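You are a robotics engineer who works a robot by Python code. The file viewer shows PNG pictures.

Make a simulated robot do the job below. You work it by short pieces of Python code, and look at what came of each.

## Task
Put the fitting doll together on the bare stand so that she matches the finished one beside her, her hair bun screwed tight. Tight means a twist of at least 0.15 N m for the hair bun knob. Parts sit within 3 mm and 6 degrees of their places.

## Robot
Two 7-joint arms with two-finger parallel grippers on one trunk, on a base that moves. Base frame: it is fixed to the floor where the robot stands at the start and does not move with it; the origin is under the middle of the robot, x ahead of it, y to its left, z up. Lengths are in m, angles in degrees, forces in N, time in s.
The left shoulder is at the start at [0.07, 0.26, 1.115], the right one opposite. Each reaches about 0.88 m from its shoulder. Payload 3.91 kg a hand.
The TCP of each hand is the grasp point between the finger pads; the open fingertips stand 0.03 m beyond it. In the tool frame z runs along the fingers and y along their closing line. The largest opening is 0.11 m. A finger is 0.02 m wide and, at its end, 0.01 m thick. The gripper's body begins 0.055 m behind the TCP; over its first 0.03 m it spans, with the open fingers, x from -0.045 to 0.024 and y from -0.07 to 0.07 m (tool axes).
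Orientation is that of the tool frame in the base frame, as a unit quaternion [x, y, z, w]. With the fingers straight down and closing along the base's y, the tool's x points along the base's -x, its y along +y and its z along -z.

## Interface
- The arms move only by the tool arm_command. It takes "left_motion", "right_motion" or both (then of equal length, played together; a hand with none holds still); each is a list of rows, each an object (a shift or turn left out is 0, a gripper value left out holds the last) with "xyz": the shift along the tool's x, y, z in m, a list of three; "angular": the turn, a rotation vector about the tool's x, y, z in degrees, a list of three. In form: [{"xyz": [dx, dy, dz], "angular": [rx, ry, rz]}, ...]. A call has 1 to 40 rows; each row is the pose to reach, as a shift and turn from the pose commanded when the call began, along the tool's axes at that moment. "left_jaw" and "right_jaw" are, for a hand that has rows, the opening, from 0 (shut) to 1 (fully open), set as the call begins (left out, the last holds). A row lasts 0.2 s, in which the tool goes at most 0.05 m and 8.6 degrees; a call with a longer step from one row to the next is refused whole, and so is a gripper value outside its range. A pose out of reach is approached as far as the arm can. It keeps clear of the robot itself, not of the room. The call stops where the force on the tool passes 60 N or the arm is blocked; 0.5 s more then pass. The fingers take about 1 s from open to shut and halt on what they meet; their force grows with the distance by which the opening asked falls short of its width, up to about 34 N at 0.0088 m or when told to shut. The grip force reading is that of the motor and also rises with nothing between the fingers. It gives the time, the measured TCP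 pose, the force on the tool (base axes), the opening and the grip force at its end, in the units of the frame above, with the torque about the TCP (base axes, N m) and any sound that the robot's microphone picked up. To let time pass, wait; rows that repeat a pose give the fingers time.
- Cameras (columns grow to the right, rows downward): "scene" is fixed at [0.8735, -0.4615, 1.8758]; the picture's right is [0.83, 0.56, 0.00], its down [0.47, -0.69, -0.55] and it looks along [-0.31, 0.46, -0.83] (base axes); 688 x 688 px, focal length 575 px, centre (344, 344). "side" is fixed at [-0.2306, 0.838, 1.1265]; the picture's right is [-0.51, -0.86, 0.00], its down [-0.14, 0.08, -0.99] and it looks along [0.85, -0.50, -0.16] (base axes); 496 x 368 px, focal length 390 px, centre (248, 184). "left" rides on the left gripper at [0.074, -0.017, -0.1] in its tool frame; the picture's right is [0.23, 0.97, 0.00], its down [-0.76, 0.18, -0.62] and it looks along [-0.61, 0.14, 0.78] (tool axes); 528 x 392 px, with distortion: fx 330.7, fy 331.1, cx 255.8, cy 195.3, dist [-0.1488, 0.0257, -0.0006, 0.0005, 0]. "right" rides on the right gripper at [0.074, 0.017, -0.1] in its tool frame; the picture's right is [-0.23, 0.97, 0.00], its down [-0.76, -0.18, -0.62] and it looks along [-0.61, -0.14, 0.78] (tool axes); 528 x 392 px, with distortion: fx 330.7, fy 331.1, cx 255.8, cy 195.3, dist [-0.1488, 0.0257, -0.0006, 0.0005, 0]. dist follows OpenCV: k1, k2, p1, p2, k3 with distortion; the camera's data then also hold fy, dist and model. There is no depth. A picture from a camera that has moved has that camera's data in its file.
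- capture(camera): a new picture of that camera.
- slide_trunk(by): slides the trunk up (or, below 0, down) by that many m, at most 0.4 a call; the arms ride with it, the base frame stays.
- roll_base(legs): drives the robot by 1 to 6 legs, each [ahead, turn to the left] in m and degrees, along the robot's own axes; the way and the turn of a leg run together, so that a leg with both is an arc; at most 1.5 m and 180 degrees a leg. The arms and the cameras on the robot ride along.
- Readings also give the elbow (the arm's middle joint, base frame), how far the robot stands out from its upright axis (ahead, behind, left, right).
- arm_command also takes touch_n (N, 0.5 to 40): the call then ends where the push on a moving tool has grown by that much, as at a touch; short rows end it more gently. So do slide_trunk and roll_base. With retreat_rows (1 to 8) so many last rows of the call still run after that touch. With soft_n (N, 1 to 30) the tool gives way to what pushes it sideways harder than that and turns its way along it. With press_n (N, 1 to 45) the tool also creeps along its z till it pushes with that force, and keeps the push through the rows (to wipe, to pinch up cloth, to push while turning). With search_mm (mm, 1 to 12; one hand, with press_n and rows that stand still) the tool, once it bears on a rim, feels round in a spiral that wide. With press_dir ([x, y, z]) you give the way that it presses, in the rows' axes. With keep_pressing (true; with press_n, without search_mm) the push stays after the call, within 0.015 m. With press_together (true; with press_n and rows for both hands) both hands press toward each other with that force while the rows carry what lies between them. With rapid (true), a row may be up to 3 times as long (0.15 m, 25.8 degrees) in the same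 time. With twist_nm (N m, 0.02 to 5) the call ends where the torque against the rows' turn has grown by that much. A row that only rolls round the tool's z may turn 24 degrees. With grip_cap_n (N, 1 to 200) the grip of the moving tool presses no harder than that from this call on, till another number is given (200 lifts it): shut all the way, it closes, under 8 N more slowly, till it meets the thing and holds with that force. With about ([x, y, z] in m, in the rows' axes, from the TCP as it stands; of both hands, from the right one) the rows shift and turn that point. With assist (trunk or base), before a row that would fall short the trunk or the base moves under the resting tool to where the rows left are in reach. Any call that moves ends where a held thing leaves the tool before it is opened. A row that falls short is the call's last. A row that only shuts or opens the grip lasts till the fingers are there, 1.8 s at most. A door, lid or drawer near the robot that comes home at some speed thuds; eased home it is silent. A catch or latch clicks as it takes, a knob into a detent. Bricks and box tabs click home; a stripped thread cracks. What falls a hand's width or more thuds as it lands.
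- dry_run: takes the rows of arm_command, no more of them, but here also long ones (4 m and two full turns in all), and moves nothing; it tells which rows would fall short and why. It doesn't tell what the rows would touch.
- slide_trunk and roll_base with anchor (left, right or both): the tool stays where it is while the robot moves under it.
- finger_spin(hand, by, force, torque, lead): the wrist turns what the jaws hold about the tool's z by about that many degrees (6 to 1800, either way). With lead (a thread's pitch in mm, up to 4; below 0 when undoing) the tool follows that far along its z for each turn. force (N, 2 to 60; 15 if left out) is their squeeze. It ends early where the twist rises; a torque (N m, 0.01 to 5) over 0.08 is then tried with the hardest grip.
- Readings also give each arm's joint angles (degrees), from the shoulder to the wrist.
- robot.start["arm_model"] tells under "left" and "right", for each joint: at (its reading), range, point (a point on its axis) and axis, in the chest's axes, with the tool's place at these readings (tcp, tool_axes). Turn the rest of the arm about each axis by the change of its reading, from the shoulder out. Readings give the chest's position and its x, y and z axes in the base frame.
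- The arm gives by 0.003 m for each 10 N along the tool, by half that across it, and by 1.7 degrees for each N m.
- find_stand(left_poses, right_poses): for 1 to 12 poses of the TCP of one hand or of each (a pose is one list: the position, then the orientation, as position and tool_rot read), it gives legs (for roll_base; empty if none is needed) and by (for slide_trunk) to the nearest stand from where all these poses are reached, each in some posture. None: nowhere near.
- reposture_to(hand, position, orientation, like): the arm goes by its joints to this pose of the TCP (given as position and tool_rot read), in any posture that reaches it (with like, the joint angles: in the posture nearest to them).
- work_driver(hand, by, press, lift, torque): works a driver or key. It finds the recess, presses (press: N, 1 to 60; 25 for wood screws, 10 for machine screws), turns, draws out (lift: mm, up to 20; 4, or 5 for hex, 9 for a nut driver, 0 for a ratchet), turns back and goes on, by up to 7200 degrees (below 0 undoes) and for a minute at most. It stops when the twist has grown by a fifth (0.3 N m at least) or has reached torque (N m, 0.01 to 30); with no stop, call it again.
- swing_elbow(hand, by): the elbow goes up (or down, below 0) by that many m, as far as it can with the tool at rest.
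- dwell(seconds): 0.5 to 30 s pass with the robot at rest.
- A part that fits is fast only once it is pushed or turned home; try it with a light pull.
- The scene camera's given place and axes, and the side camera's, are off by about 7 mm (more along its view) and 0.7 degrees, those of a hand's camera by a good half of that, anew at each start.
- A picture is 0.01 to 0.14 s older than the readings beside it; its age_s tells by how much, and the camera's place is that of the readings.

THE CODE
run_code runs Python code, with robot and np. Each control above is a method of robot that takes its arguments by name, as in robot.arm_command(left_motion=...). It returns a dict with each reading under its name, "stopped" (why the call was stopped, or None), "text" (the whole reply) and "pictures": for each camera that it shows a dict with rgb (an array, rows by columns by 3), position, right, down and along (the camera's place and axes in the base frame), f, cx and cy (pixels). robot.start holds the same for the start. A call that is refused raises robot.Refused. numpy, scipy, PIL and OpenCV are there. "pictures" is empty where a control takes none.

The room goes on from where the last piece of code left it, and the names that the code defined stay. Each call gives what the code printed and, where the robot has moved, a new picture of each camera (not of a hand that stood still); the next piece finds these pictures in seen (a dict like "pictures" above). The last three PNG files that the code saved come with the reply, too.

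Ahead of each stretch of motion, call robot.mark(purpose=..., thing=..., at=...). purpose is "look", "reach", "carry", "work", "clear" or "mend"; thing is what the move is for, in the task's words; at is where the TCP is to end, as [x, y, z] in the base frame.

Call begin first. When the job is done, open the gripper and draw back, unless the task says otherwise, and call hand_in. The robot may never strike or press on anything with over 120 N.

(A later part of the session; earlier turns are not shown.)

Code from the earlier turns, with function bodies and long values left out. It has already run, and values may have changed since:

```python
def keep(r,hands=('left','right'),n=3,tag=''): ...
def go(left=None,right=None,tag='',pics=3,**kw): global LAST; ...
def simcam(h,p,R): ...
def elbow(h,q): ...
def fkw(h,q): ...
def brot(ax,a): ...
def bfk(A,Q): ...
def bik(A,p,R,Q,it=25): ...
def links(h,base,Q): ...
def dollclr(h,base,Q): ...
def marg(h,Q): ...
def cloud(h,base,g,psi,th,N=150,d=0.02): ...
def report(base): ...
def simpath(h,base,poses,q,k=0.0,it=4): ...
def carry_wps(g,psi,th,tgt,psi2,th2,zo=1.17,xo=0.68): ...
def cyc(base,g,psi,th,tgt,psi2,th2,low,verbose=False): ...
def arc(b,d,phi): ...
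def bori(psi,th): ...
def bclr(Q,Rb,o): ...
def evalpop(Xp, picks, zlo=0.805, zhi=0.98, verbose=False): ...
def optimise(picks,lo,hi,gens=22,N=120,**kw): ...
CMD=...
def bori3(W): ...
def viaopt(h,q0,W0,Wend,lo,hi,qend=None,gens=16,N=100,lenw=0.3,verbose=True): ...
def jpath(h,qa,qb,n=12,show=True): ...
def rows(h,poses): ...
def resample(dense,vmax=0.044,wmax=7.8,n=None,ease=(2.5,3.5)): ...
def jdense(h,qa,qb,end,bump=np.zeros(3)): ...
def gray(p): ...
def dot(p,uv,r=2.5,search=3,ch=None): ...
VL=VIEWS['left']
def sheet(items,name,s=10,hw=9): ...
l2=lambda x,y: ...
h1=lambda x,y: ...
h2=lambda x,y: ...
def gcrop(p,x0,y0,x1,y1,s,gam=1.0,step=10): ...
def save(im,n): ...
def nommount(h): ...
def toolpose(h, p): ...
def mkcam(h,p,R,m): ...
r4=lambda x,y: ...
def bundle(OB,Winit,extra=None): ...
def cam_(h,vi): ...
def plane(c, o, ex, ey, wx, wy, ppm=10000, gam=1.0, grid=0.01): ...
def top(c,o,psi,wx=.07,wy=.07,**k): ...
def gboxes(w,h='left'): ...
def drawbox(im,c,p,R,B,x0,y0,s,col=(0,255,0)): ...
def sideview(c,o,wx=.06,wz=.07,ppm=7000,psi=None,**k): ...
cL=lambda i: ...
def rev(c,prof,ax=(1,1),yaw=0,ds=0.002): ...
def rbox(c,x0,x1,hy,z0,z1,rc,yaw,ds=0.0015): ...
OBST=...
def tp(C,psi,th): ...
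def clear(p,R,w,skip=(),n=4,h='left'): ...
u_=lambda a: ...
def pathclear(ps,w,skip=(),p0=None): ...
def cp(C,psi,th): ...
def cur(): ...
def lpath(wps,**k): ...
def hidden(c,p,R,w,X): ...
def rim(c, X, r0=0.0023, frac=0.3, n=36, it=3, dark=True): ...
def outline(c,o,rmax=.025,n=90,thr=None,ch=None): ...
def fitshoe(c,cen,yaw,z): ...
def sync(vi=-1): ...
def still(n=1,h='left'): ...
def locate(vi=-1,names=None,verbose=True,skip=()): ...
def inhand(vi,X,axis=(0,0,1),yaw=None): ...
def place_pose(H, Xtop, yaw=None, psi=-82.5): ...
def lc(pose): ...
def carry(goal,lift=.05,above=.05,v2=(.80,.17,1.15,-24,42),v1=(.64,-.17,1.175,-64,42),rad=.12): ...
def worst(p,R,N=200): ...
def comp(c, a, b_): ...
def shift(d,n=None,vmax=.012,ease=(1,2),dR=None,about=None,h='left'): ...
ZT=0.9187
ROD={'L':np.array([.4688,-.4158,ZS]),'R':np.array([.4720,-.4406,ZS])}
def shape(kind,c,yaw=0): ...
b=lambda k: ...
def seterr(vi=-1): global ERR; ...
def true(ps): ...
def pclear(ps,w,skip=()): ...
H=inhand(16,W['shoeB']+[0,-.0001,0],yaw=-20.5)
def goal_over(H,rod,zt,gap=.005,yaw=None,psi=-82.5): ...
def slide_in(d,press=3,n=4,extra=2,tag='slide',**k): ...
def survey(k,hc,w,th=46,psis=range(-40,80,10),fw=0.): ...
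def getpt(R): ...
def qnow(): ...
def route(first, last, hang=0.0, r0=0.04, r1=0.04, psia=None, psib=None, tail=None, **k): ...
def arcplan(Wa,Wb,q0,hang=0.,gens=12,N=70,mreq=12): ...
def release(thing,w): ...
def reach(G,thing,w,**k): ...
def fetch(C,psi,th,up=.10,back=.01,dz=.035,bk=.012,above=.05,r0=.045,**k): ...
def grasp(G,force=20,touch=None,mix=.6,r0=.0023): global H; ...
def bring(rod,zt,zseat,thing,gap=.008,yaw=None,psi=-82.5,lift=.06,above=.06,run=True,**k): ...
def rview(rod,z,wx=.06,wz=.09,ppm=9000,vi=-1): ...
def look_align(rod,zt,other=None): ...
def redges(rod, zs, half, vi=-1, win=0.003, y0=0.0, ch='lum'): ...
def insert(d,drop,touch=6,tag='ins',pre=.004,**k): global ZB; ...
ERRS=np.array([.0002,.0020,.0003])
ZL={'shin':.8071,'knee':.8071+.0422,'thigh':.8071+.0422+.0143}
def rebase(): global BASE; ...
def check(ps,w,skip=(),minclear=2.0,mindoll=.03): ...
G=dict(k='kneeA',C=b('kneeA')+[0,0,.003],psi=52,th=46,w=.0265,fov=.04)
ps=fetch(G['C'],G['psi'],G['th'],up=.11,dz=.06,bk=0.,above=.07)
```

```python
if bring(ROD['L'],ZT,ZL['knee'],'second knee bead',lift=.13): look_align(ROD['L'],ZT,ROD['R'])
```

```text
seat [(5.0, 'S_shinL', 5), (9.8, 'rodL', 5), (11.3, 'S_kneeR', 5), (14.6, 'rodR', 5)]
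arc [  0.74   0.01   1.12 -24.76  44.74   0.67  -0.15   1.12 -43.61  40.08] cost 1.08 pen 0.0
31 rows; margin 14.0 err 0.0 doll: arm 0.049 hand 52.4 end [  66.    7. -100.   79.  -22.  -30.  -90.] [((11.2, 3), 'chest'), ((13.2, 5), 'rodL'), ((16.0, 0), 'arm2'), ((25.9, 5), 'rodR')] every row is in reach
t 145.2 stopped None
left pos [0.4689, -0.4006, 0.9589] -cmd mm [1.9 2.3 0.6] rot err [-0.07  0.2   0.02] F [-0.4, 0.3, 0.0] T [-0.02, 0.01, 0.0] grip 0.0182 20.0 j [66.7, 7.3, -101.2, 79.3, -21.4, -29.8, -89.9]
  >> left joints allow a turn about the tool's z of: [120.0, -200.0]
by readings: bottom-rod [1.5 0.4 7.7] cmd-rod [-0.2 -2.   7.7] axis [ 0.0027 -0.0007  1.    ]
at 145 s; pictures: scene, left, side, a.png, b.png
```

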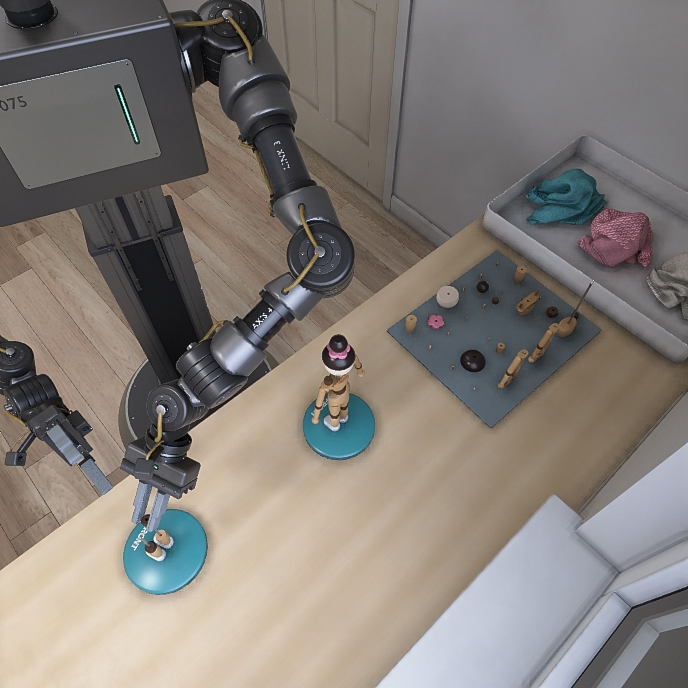

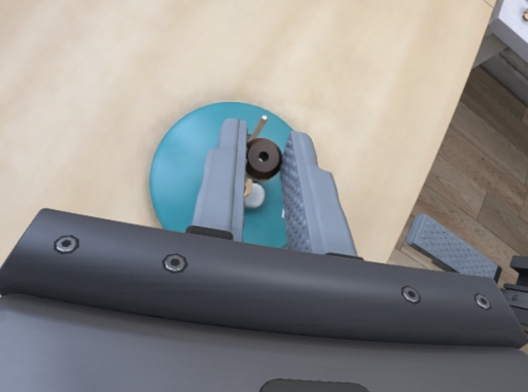

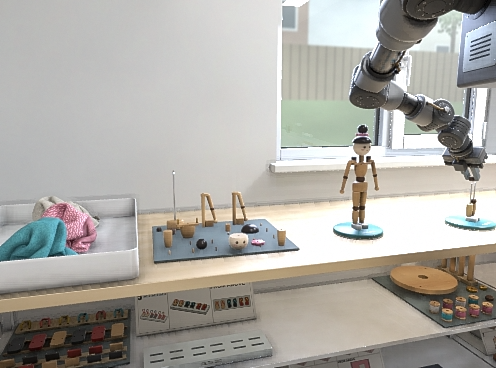

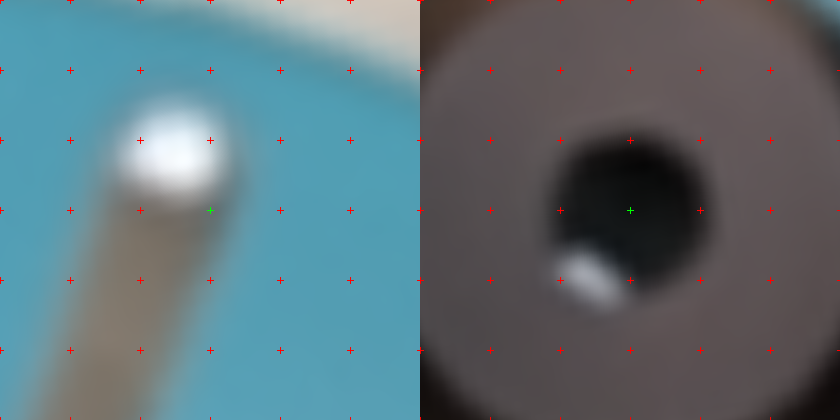

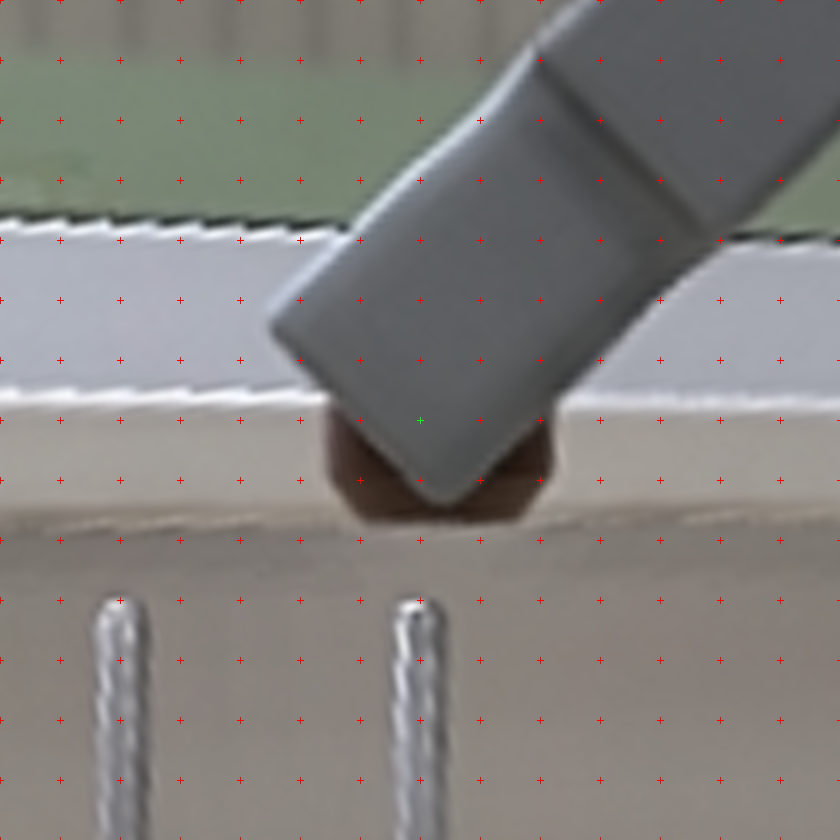

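```python
def insert(d,drop,d2=None,touch=6,tag='ins',pre=.004,zb=.014,**k):
    d=np.array([d[0],d[1],0]); d2=d if d2 is None else np.array([d2[0],d2[1],0]); p,R=CMD['left']; ps=[]
    for i in (1,2): ps.append((p+d*i/2-[0,0,pre*i/2],R))
    z=pre; lat=lambda z:d+(d2-d)*np.clip((z-zb)/.015,0,1)
    for s in [.0025,.003,.004]+[.005]*40:
        if drop-z<.007: s=min(s,.003)
        z=min(drop,z+s); ps.append((p+lat(z)-[0,0,z],R))
        if z>=drop: break
    r=go(ps,tag=tag,touch_n=touch,pics=3,**k); keep(r,['right'],2,tag)
    pt,Rt=toolpose('left',VL[-1]); X=pt+Rt@H['top']; print('top',X,'bottom z',(X[2]-H['len']).round(4),'axis',Rt@H['axis'])
    if H['fwd'] is not None: f=Rt@H['fwd']; print('yaw',np.degrees(np.arctan2(f[1],f[0]))%360)
    if r['stopped']: l=lat(p[2]-pt[2]); CMD['left']=(np.array([p[0]+l[0],p[1]+l[1],pt[2]]),R)
    global ZB; ZB=X[2]-H['len']; return r
r=insert([-.0001,-.0012],ZT+.0066-ZL['knee']+.002,d2=[0,-.0005],pre=.003); save(rview(ROD['L'],ZB+.015,.07,.07,12000),'b.png')
```

```text
t 149.3 stopped None
left pos [0.4674, -0.402, 0.8802] -cmd mm [ 0.4  1.4 -0.1] rot err [-0.07  0.2   0.02] F [0.9, 0.4, 1.4] T [0.0, -0.03, -0.01] grip 0.0182 20.1 j [59.8, 3.4, -105.6, 66.0, -11.7, -23.4, -96.7]
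  >> left joints allow a turn about the tool's z of: [110.0, -180.0]
top [ 0.4693 -0.417   0.8636] bottom z 0.8492 axis [0.002  0.0003 1.    ]
at 149 s; pictures: scene, left, side, b.png
```

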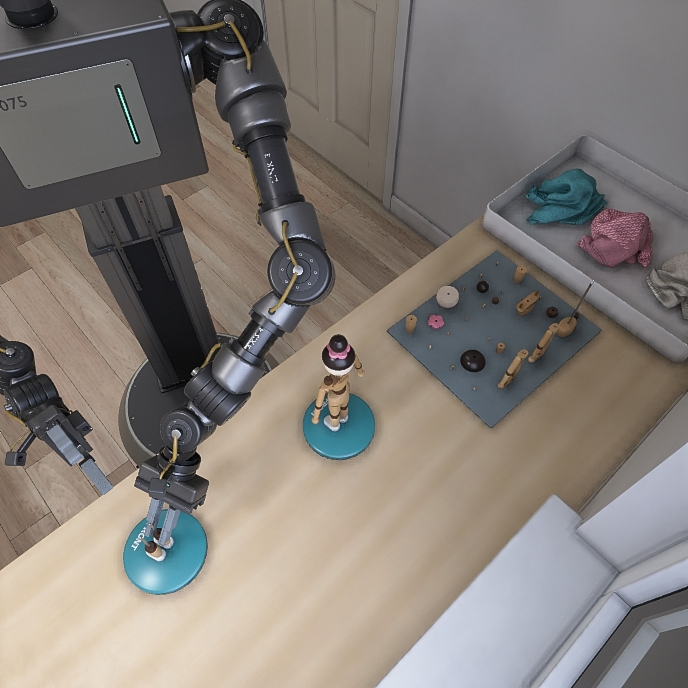

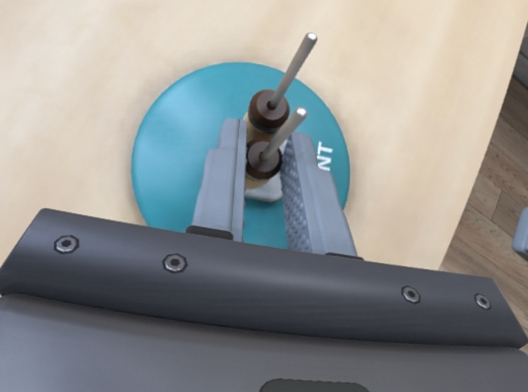

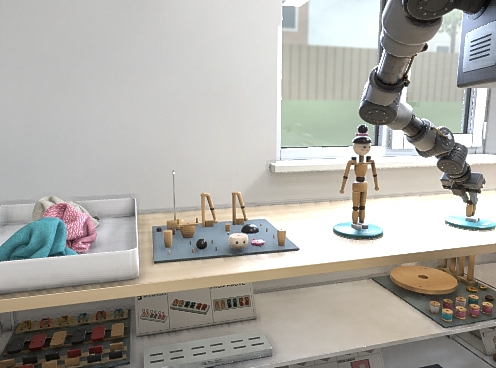

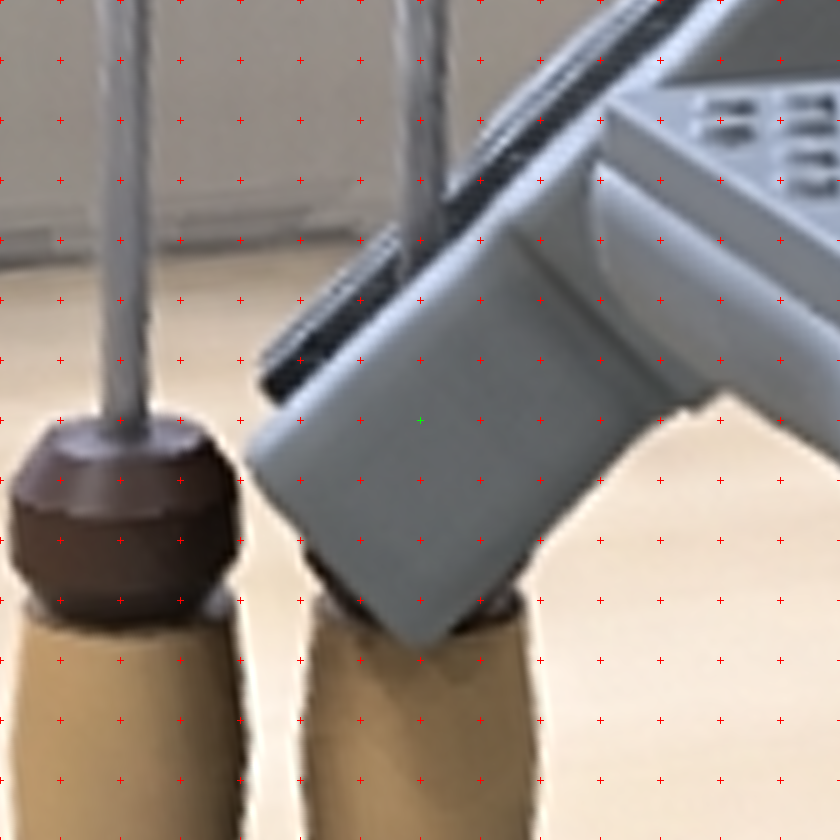

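```python
ERRS=np.array([.0002,.0025,.0000]); OBST['S_kneeL']=shape('knee',[*ROD['L'][:2],ZL['knee']])
release('second knee bead',.035); ERR=ERRS.copy()
G=dict(k='thighB',C=b('thighB')+[0,0,.022],psi=15,th=46,w=.035)
if reach(G,'first thigh',.035,up=.11): ok=grasp(G)
```

```text
t 150.1 stopped None
left pos [0.4674, -0.402, 0.88] -cmd mm [ 0.4  1.4 -0.3] rot err [-0.07  0.2   0.02] F [0.1, 0.2, -0.8] T [-0.01, 0.02, 0.01] grip 0.0344 0.1 j [59.8, 3.4, -105.6, 66.0, -11.7, -23.4, -96.7]
  >> left joints allow a turn about the tool's z of: [110.0, -180.0]
arc [  0.6   -0.21   1.19 -61.78  39.48   0.71   0.09   1.12 -38.04  44.05] cost 1.16 pen 0.003
32 rows; margin 13.0 err 0.0 doll: arm 0.032 hand 48.6 end [  46.   80. -129.   75.   21.  -29.  -41.] [((10.6, 5), 'S_kneeL'), ((14.9, 5), 'rodL'), ((15.7, 5), 'thighB'), ((16.9, 5), 'S_shinL')] every row is in reach
t 156.9 stopped None
left pos [0.7211, 0.5056, 0.8716] -cmd mm [1.2 1.7 0.7] rot err [-0.19  0.03  0.15] F [-0.3, 0.1, -0.8] T [0.01, -0.01, 0.01] grip 0.0344 0.1 j [42.5, 81.2, -123.1, 75.6, 20.0, -28.3, -42.9]
  >> left joints allow a turn about the tool's z of: [130.0, -220.0]
view 46 shift [-1.1 -0.4 -0. ] [ 0.01  0.01 -0.01] true-cmd [0.  2.5 0.1] [-0.11 -0.04  0.1 ] {'chest': [0.1, 0.3], 'thighB': [0.0, -0.1], 'waist': [-0.1, -0.1]}
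6 [((5.1, 5), 'thighB'), ((37.2, 5), 'pB'), ((37.3, 5), 'chest'), ((44.9, 2), 'tray')]
t 158.4 stopped None
left pos [0.7332, 0.5103, 0.8348] -cmd mm [ 1.4  3.6 -0.8] rot err [-0.13 -0.11  0.05] F [-0.3, 0.6, 1.1] T [0.02, 0.0, -0.01] grip 0.0344 0.0 j [37.7, 74.2, -123.0, 64.8, 20.4, -25.7, -36.7]
  >> left joints allow a turn about the tool's z of: [140.0, -230.0]
view 47 shift [-0.7 -1.2  0. ] [ 0.01 -0.    0.06] true-cmd [ 0.5  3.1 -0.4] [-0.04 -0.08  0.05] {'chest': [0.1, 0.1], 'thighB': [0.1, 0.1], 'waist': [-0.4, -0.3]}
t 159.6 stopped None
left pos [0.7329, 0.5101, 0.8345] -cmd mm [ 1.1  3.4 -1.1] rot err [-0.07 -0.1   0.2 ] F [-0.4, 0.0, 0.2] T [-0.01, 0.0, 0.01] grip 0.0221 19.9 j [37.6, 74.2, -122.9, 64.8, 20.5, -25.8, -36.7]
  >> left joints allow a turn about the tool's z of: [140.0, -230.0]
view 48 shift [-1.  -0.8  0.4] [-0.    0.01  0.01] true-cmd [-0.   3.4 -0.2] [-0.05 -0.09 -0.  ] {'chest': [0.2, 0.1], 'waist': [-0.2, -0.0]}
bore moved [-0.82  0.79  0.  ] r 2.3 0.02
at 160 s; pictures: scene, left, side, c.png
```

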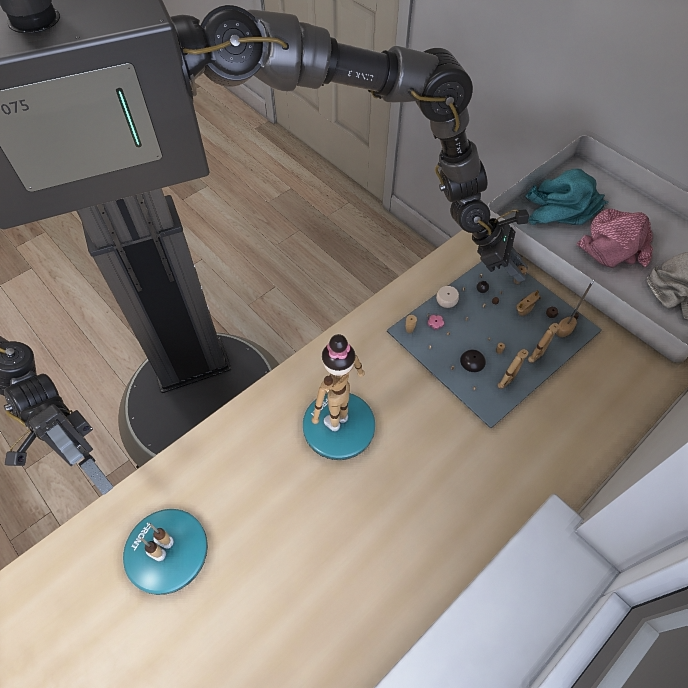

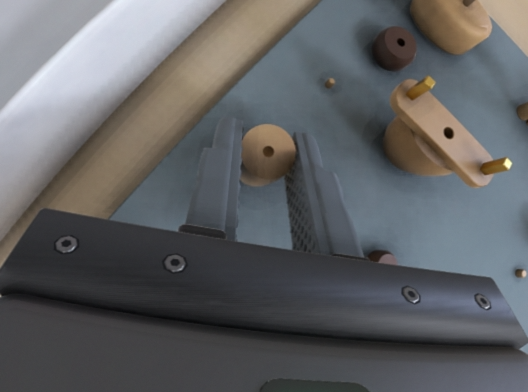

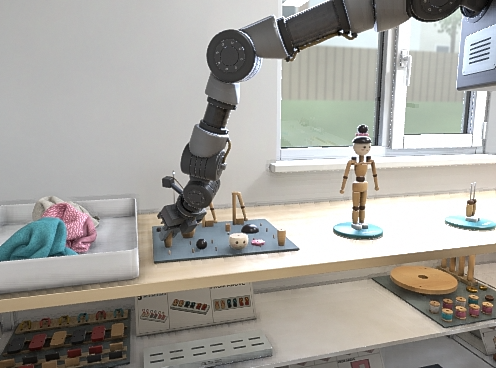

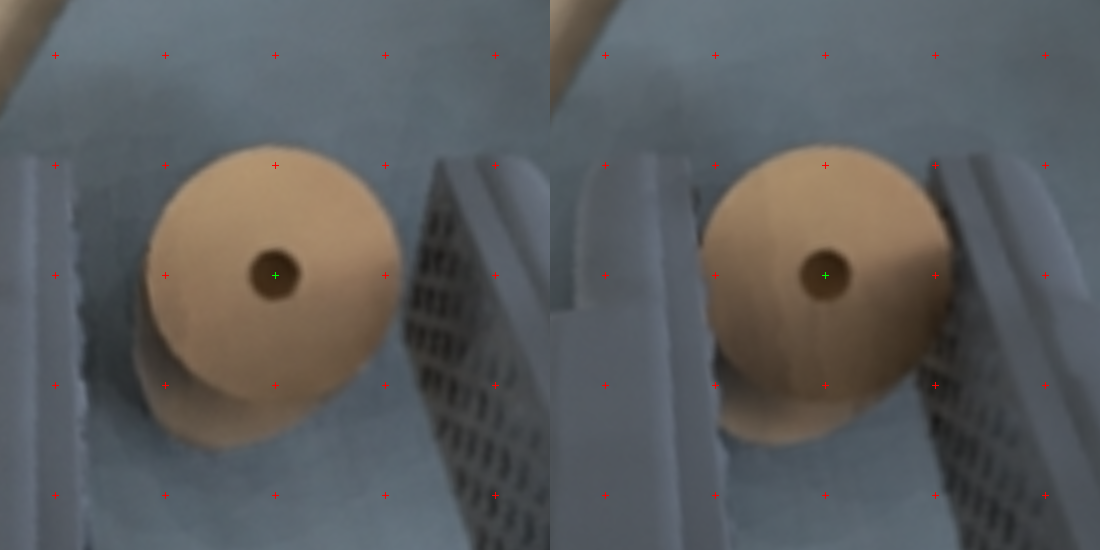

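```python
def thighlook(rod,other):
    look_align(rod,ZT,other); print(redges(rod,ZT+np.arange(.0105,.029,.003),np.linspace(.0075,.0098,7)).round(4))
    save(np.hstack([gcrop(VL[i],225,110,305,200,6,.8) for i in (-3,-2,-1)]),'c.png')
if bring(ROD['R'],ZT,ZL['thigh'],'first thigh'): thighlook(ROD['R'],ROD['L'])
```

```text
seat [(12.0, 'rodR', 5), (12.1, 'rodL', 6), (23.7, 'S_kneeR', 2), (32.2, 'S_kneeL', 2)]
arc [  0.71   0.01   1.13 -36.59  43.5    0.66  -0.17   1.13 -54.56  42.27] cost 1.15 pen 0.0
31 rows; margin 18.0 err 0.0 doll: arm 0.063 hand 60.8 end [ 68.   4. -98.  75. -26. -28. -89.] [((31.1, 2), 'rodR'), ((38.9, 2), 'rodL'), ((43.6, 5), 'chest'), ((48.1, 5), 'pB')] every row is in reach
t 166.2 stopped None
left pos [0.4697, -0.4262, 0.9765] -cmd mm [-0.3  3.  -0.1] rot err [-0.32 -0.15 -0.23] F [0.0, 0.0, -0.3] T [0.0, 0.02, 0.03] grip 0.0223 20.5 j [67.1, 4.5, -96.5, 75.4, -25.7, -28.9, -90.8]
  >> left joints allow a turn about the tool's z of: [120.0, -180.0]
by readings: bottom-rod [-0.2  0.8  8.2] cmd-rod [-0.2 -2.5  8. ] axis [-0.0041  0.0019  1.    ]
[[ 0.9292  1.1523 17.0798]
 [ 0.9322  1.1006 17.9629]
 [ 0.9352  0.8664 19.2577]
 [ 0.9382  1.0626 19.8876]
 [ 0.9412  1.0951 20.8079]
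 [ 0.9442  1.2559 21.3053]
 [ 0.9472  1.3803 21.5642]]
at 166 s; pictures: scene, left, side, a.png, b.png, c.png
```

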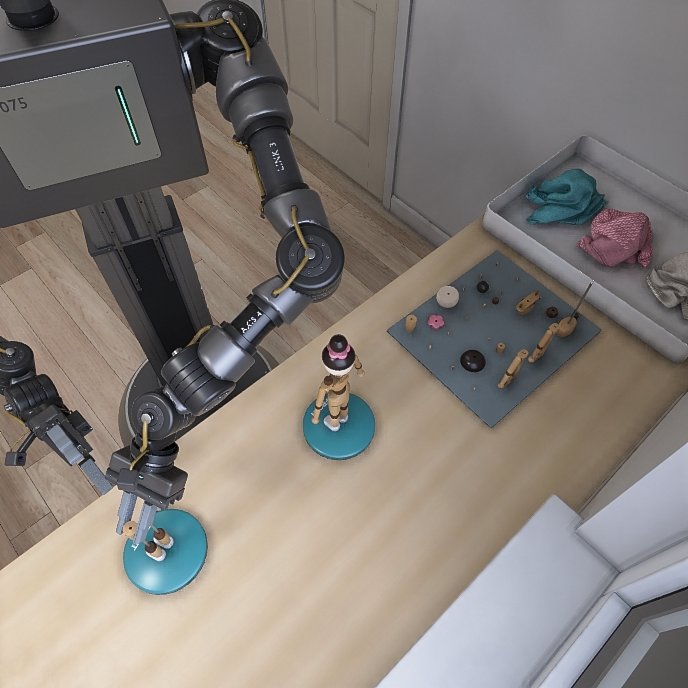

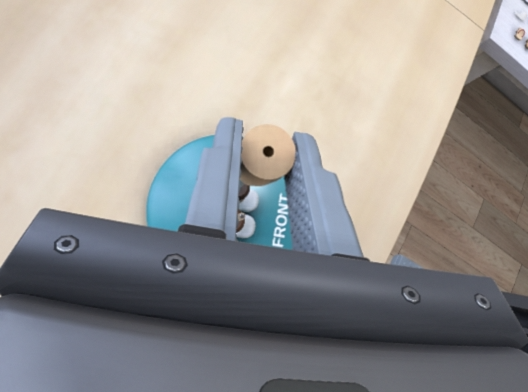

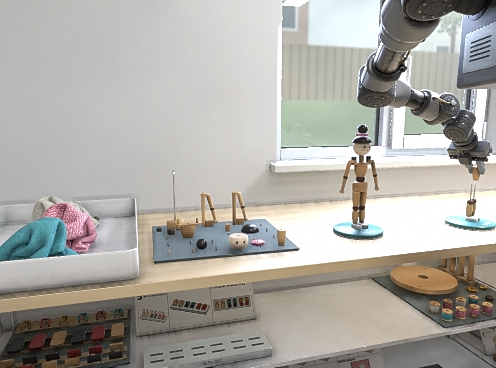

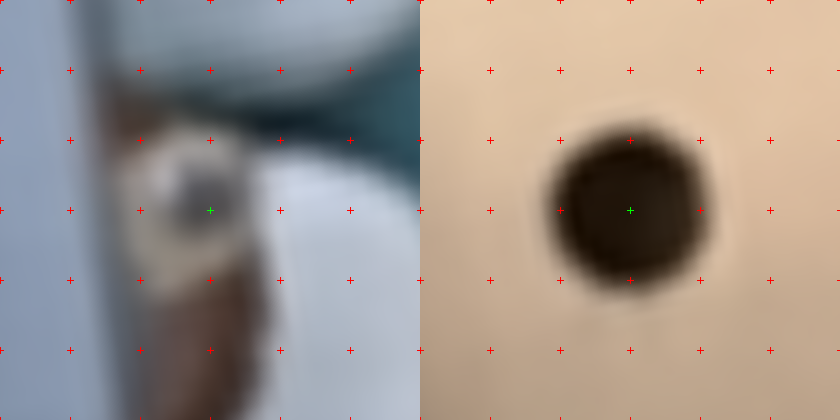

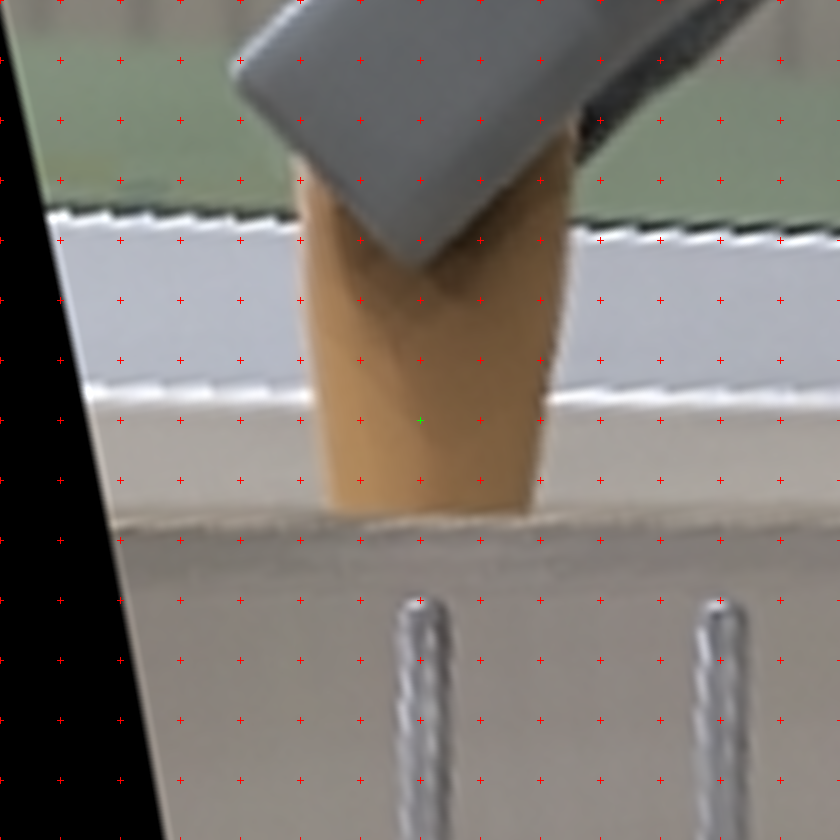

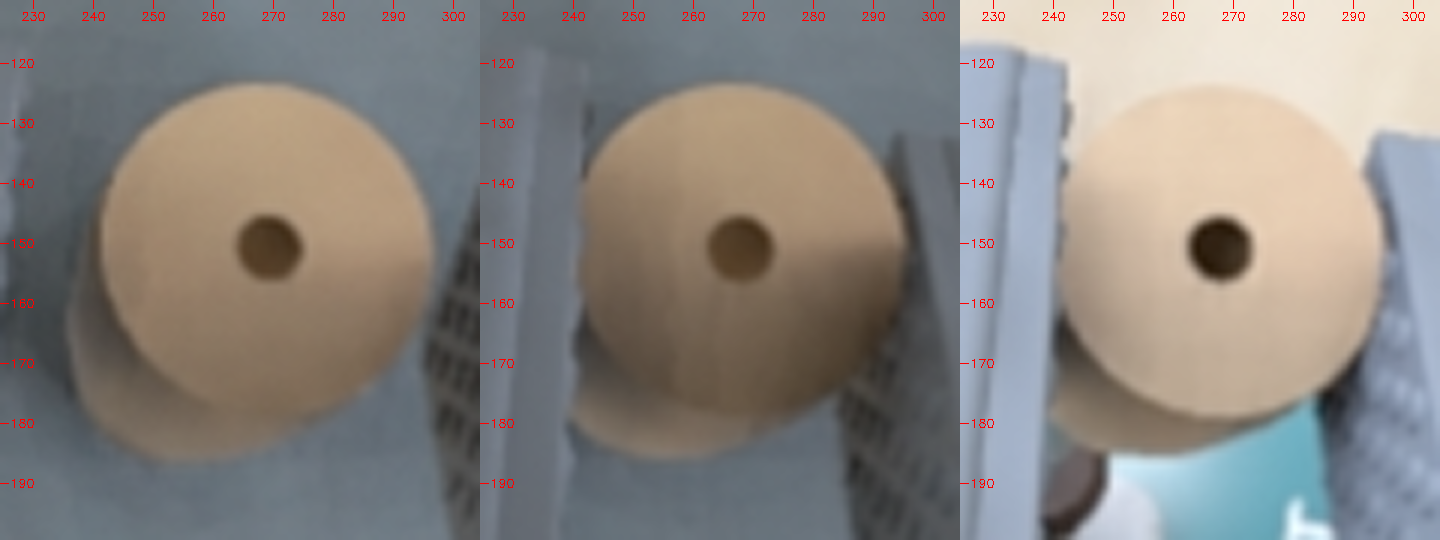

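```python
r=insert([.0008,-.0005],ZT+.0071-ZL['thigh']+.002,d2=[.0003,-.0002],pre=.0035); save(rview(ROD['R'],ZB+.025,.07,.07,12000),'b.png')
```

```text
t 170.0 stopped None
left pos [0.4708, -0.4282, 0.9136] -cmd mm [0.5 1.2 1.2] rot err [-0.25 -0.15 -0.05] F [0.0, 1.3, 0.4] T [-0.01, 0.0, -0.01] grip 0.0223 19.6 j [61.7, 1.6, -100.4, 65.2, -17.4, -24.0, -96.7]
  >> left joints allow a turn about the tool's z of: [120.0, -170.0]
top [ 0.4726 -0.4413  0.9075] bottom z 0.8629 axis [-0.003  0.002  1.   ]
at 170 s; pictures: scene, left, side, b.png
```

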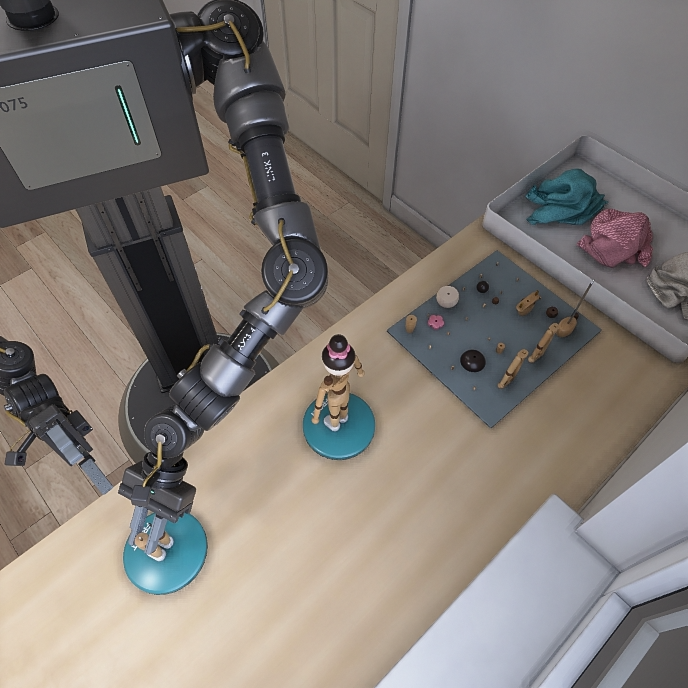

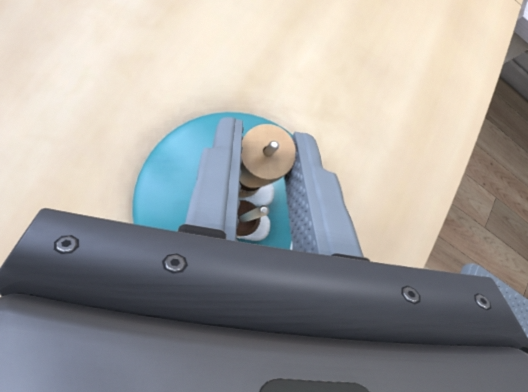

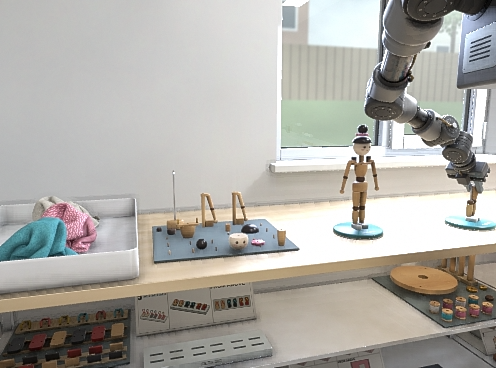

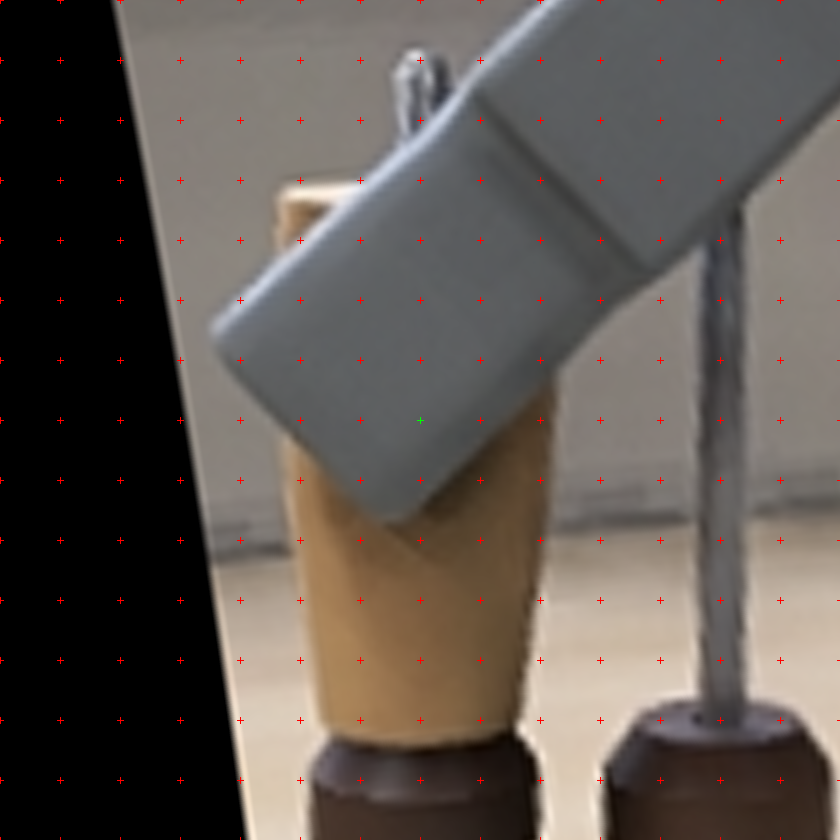

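```python
OBST['S_thighR']=shape('thigh',[*ROD['R'][:2],ZL['thigh']])
release('first thigh',.035); ERR=ERRS.copy()
G=dict(k='thighA',C=b('thighA')+[0,0,.022],psi=-28,th=46,w=.035)
if reach(G,'second thigh',.035,up=.08): ok=grasp(G)
```

```text
t 170.6 stopped None
left pos [0.4709, -0.4285, 0.9134] -cmd mm [0.6 0.9 1. ] rot err [-0.25 -0.15 -0.05] F [0.4, -0.1, -0.2] T [0.02, -0.01, 0.01] grip 0.0351 0.1 j [61.7, 1.5, -100.4, 65.1, -17.4, -24.0, -96.7]
  >> left joints allow a turn about the tool's z of: [120.0, -170.0]
arc [  0.63  -0.17   1.22 -70.96  39.75   0.69   0.03   1.12 -58.32  43.02] cost 0.99 pen 0.04
28 rows; margin 14.0 err 0.0 doll: arm 0.047 hand 47.2 end [  32.   75. -121.  108.   52.  -31. -104.] [((5.2, 5), 'S_thighR'), ((15.2, 5), 'rodR'), ((15.3, 6), 'rodL'), ((15.9, 5), 'thighA')] every row is in reach
t 176.7 stopped None
left pos [0.5772, 0.2544, 0.8712] -cmd mm [0.9 0.8 0.3] rot err [-0.01  0.05  0.22] F [0.1, -0.7, 0.3] T [0.0, 0.0, 0.02] grip 0.0351 0.1 j [30.9, 75.6, -119.7, 108.1, 51.4, -30.4, -104.3]
  >> left joints allow a turn about the tool's z of: [70.0, -280.0]
view 52 shift [0.2 1.  0.6] [0.01 0.02 0.02] true-cmd [1.6 2.8 0.2] [-0.05  0.17  0.02] {'flower': [0.4, 0.4], 'head': [-0.2, -0.0], 'thighA': [-0.1, -0.2]}
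6 [((4.8, 5), 'thighA'), ((24.3, 2), 'flower'), ((33.1, 2), 'p5'), ((61.0, 3), 'head')]
t 178.2 stopped None
left pos [0.588, 0.2498, 0.836] -cmd mm [1.7 2.3 0.4] rot err [-0.04  0.17  0.06] F [0.3, -0.3, -0.3] T [0.02, -0.03, -0.01] grip 0.0351 0.1 j [29.5, 70.7, -118.7, 100.3, 50.1, -29.7, -100.0]
  >> left joints allow a turn about the tool's z of: [70.0, -280.0]
view 53 shift [-0.2 -0.1 -0. ] [0.   0.02 0.03] true-cmd [1.4 3.2 0.1] [0.   0.14 0.03] {'flower': [-0.0, 0.3], 'thighA': [0.0, -0.2]}
t 179.3 stopped None
left pos [0.5858, 0.2499, 0.8363] -cmd mm [-0.5  2.4  0.7] rot err [0.02 0.16 0.21] F [-0.5, 0.4, 0.0] T [0.0, -0.02, 0.0] grip 0.0219 20.1 j [29.4, 70.6, -118.7, 100.3, 50.3, -29.7, -100.1]
  >> left joints allow a turn about the tool's z of: [70.0, -280.0]
view 54 shift [0.3 0.1 0.1] [ 0. -0. -0.] true-cmd [0.1 3.3 0.6] [-0.08  0.22 -0.02] {'flower': [-0.0, -0.0]}
bore moved [-0.84  0.17  0.  ] r 2.26 0.02
at 179 s; pictures: scene, left, side, c.png
```

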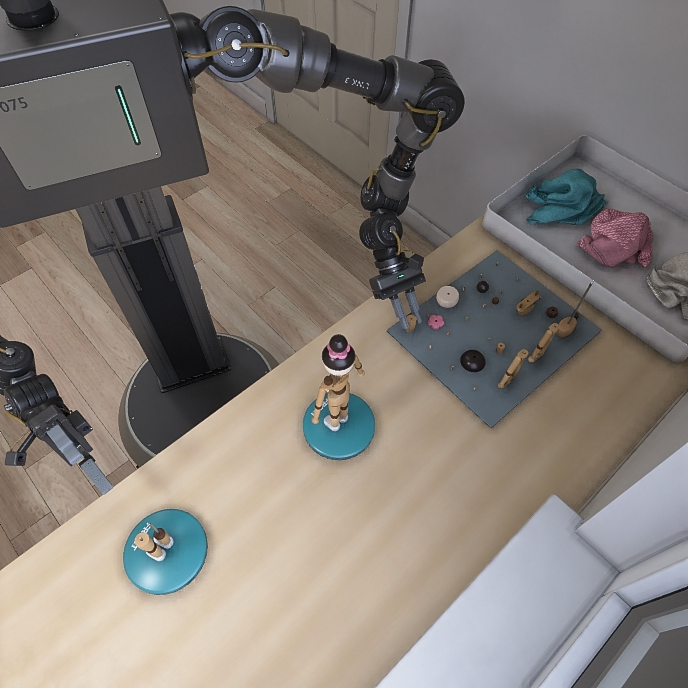

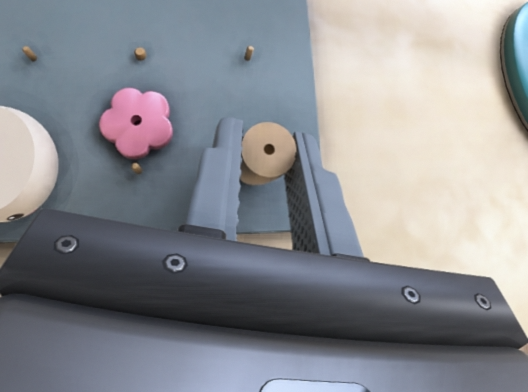

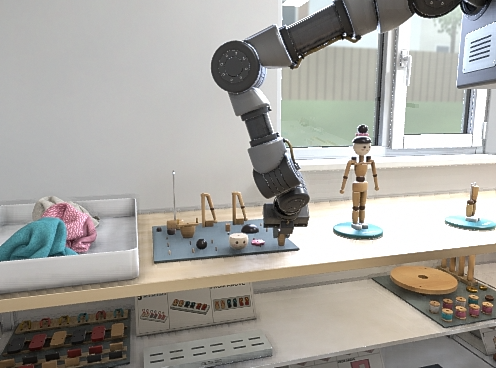

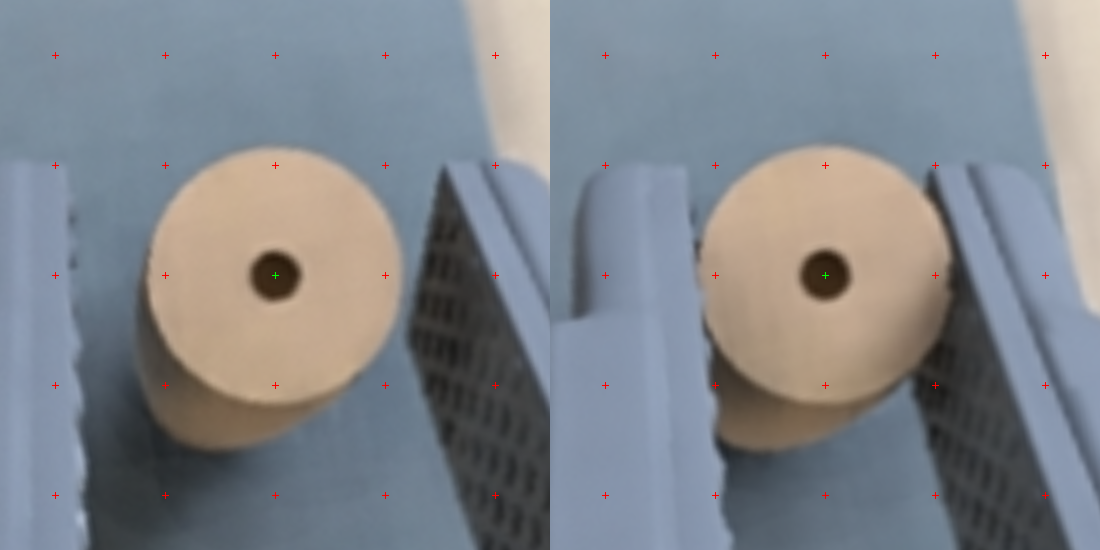

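```python
if bring(ROD['L'],ZT,ZL['thigh'],'second thigh'): thighlook(ROD['L'],ROD['R'])
```

```text
seat [(6.5, 'S_thighR', 5), (11.5, 'rodL', 5), (16.0, 'rodR', 5), (24.2, 'S_kneeL', 5)]
arc [  0.7    0.02   1.13 -52.42  44.5    0.69  -0.15   1.13 -61.    43.79] cost 0.89 pen 0.0
26 rows; margin 16.0 err 0.0 doll: arm 0.055 hand 57.9 end [ 67.   8. -97.  81. -26. -31. -89.] [((32.4, 5), 'rodL'), ((37.3, 2), 'flower'), ((40.9, 5), 'rodR'), ((43.9, 2), 'p5')] every row is in reach
t 184.9 stopped None
left pos [0.4673, -0.4007, 0.9788] -cmd mm [0.3 2.5 1.4] rot err [0.06 0.05 0.15] F [0.0, 1.2, -0.3] T [-0.01, 0.03, -0.03] grip 0.0223 19.8 j [68.1, 7.9, -97.8, 82.2, -26.5, -31.8, -87.5]
  >> left joints allow a turn about the tool's z of: [120.0, -200.0]
by readings: bottom-rod [ 0.7 -0.6  9.7] cmd-rod [-0.2 -2.5  8. ] axis [-0.0024 -0.0002  1.    ]
[[ 0.9292 -0.0533 16.3377]
 [ 0.9322 -0.011  17.2495]
 [ 0.9352 -0.1096 18.4555]
 [ 0.9382  0.0086 18.9191]
 [ 0.9412  0.0678 19.8177]
 [ 0.9442  0.0665 20.5745]
 [ 0.9472  0.0544 21.1939]]
at 185 s; pictures: scene, left, side, a.png, b.png, c.png
```

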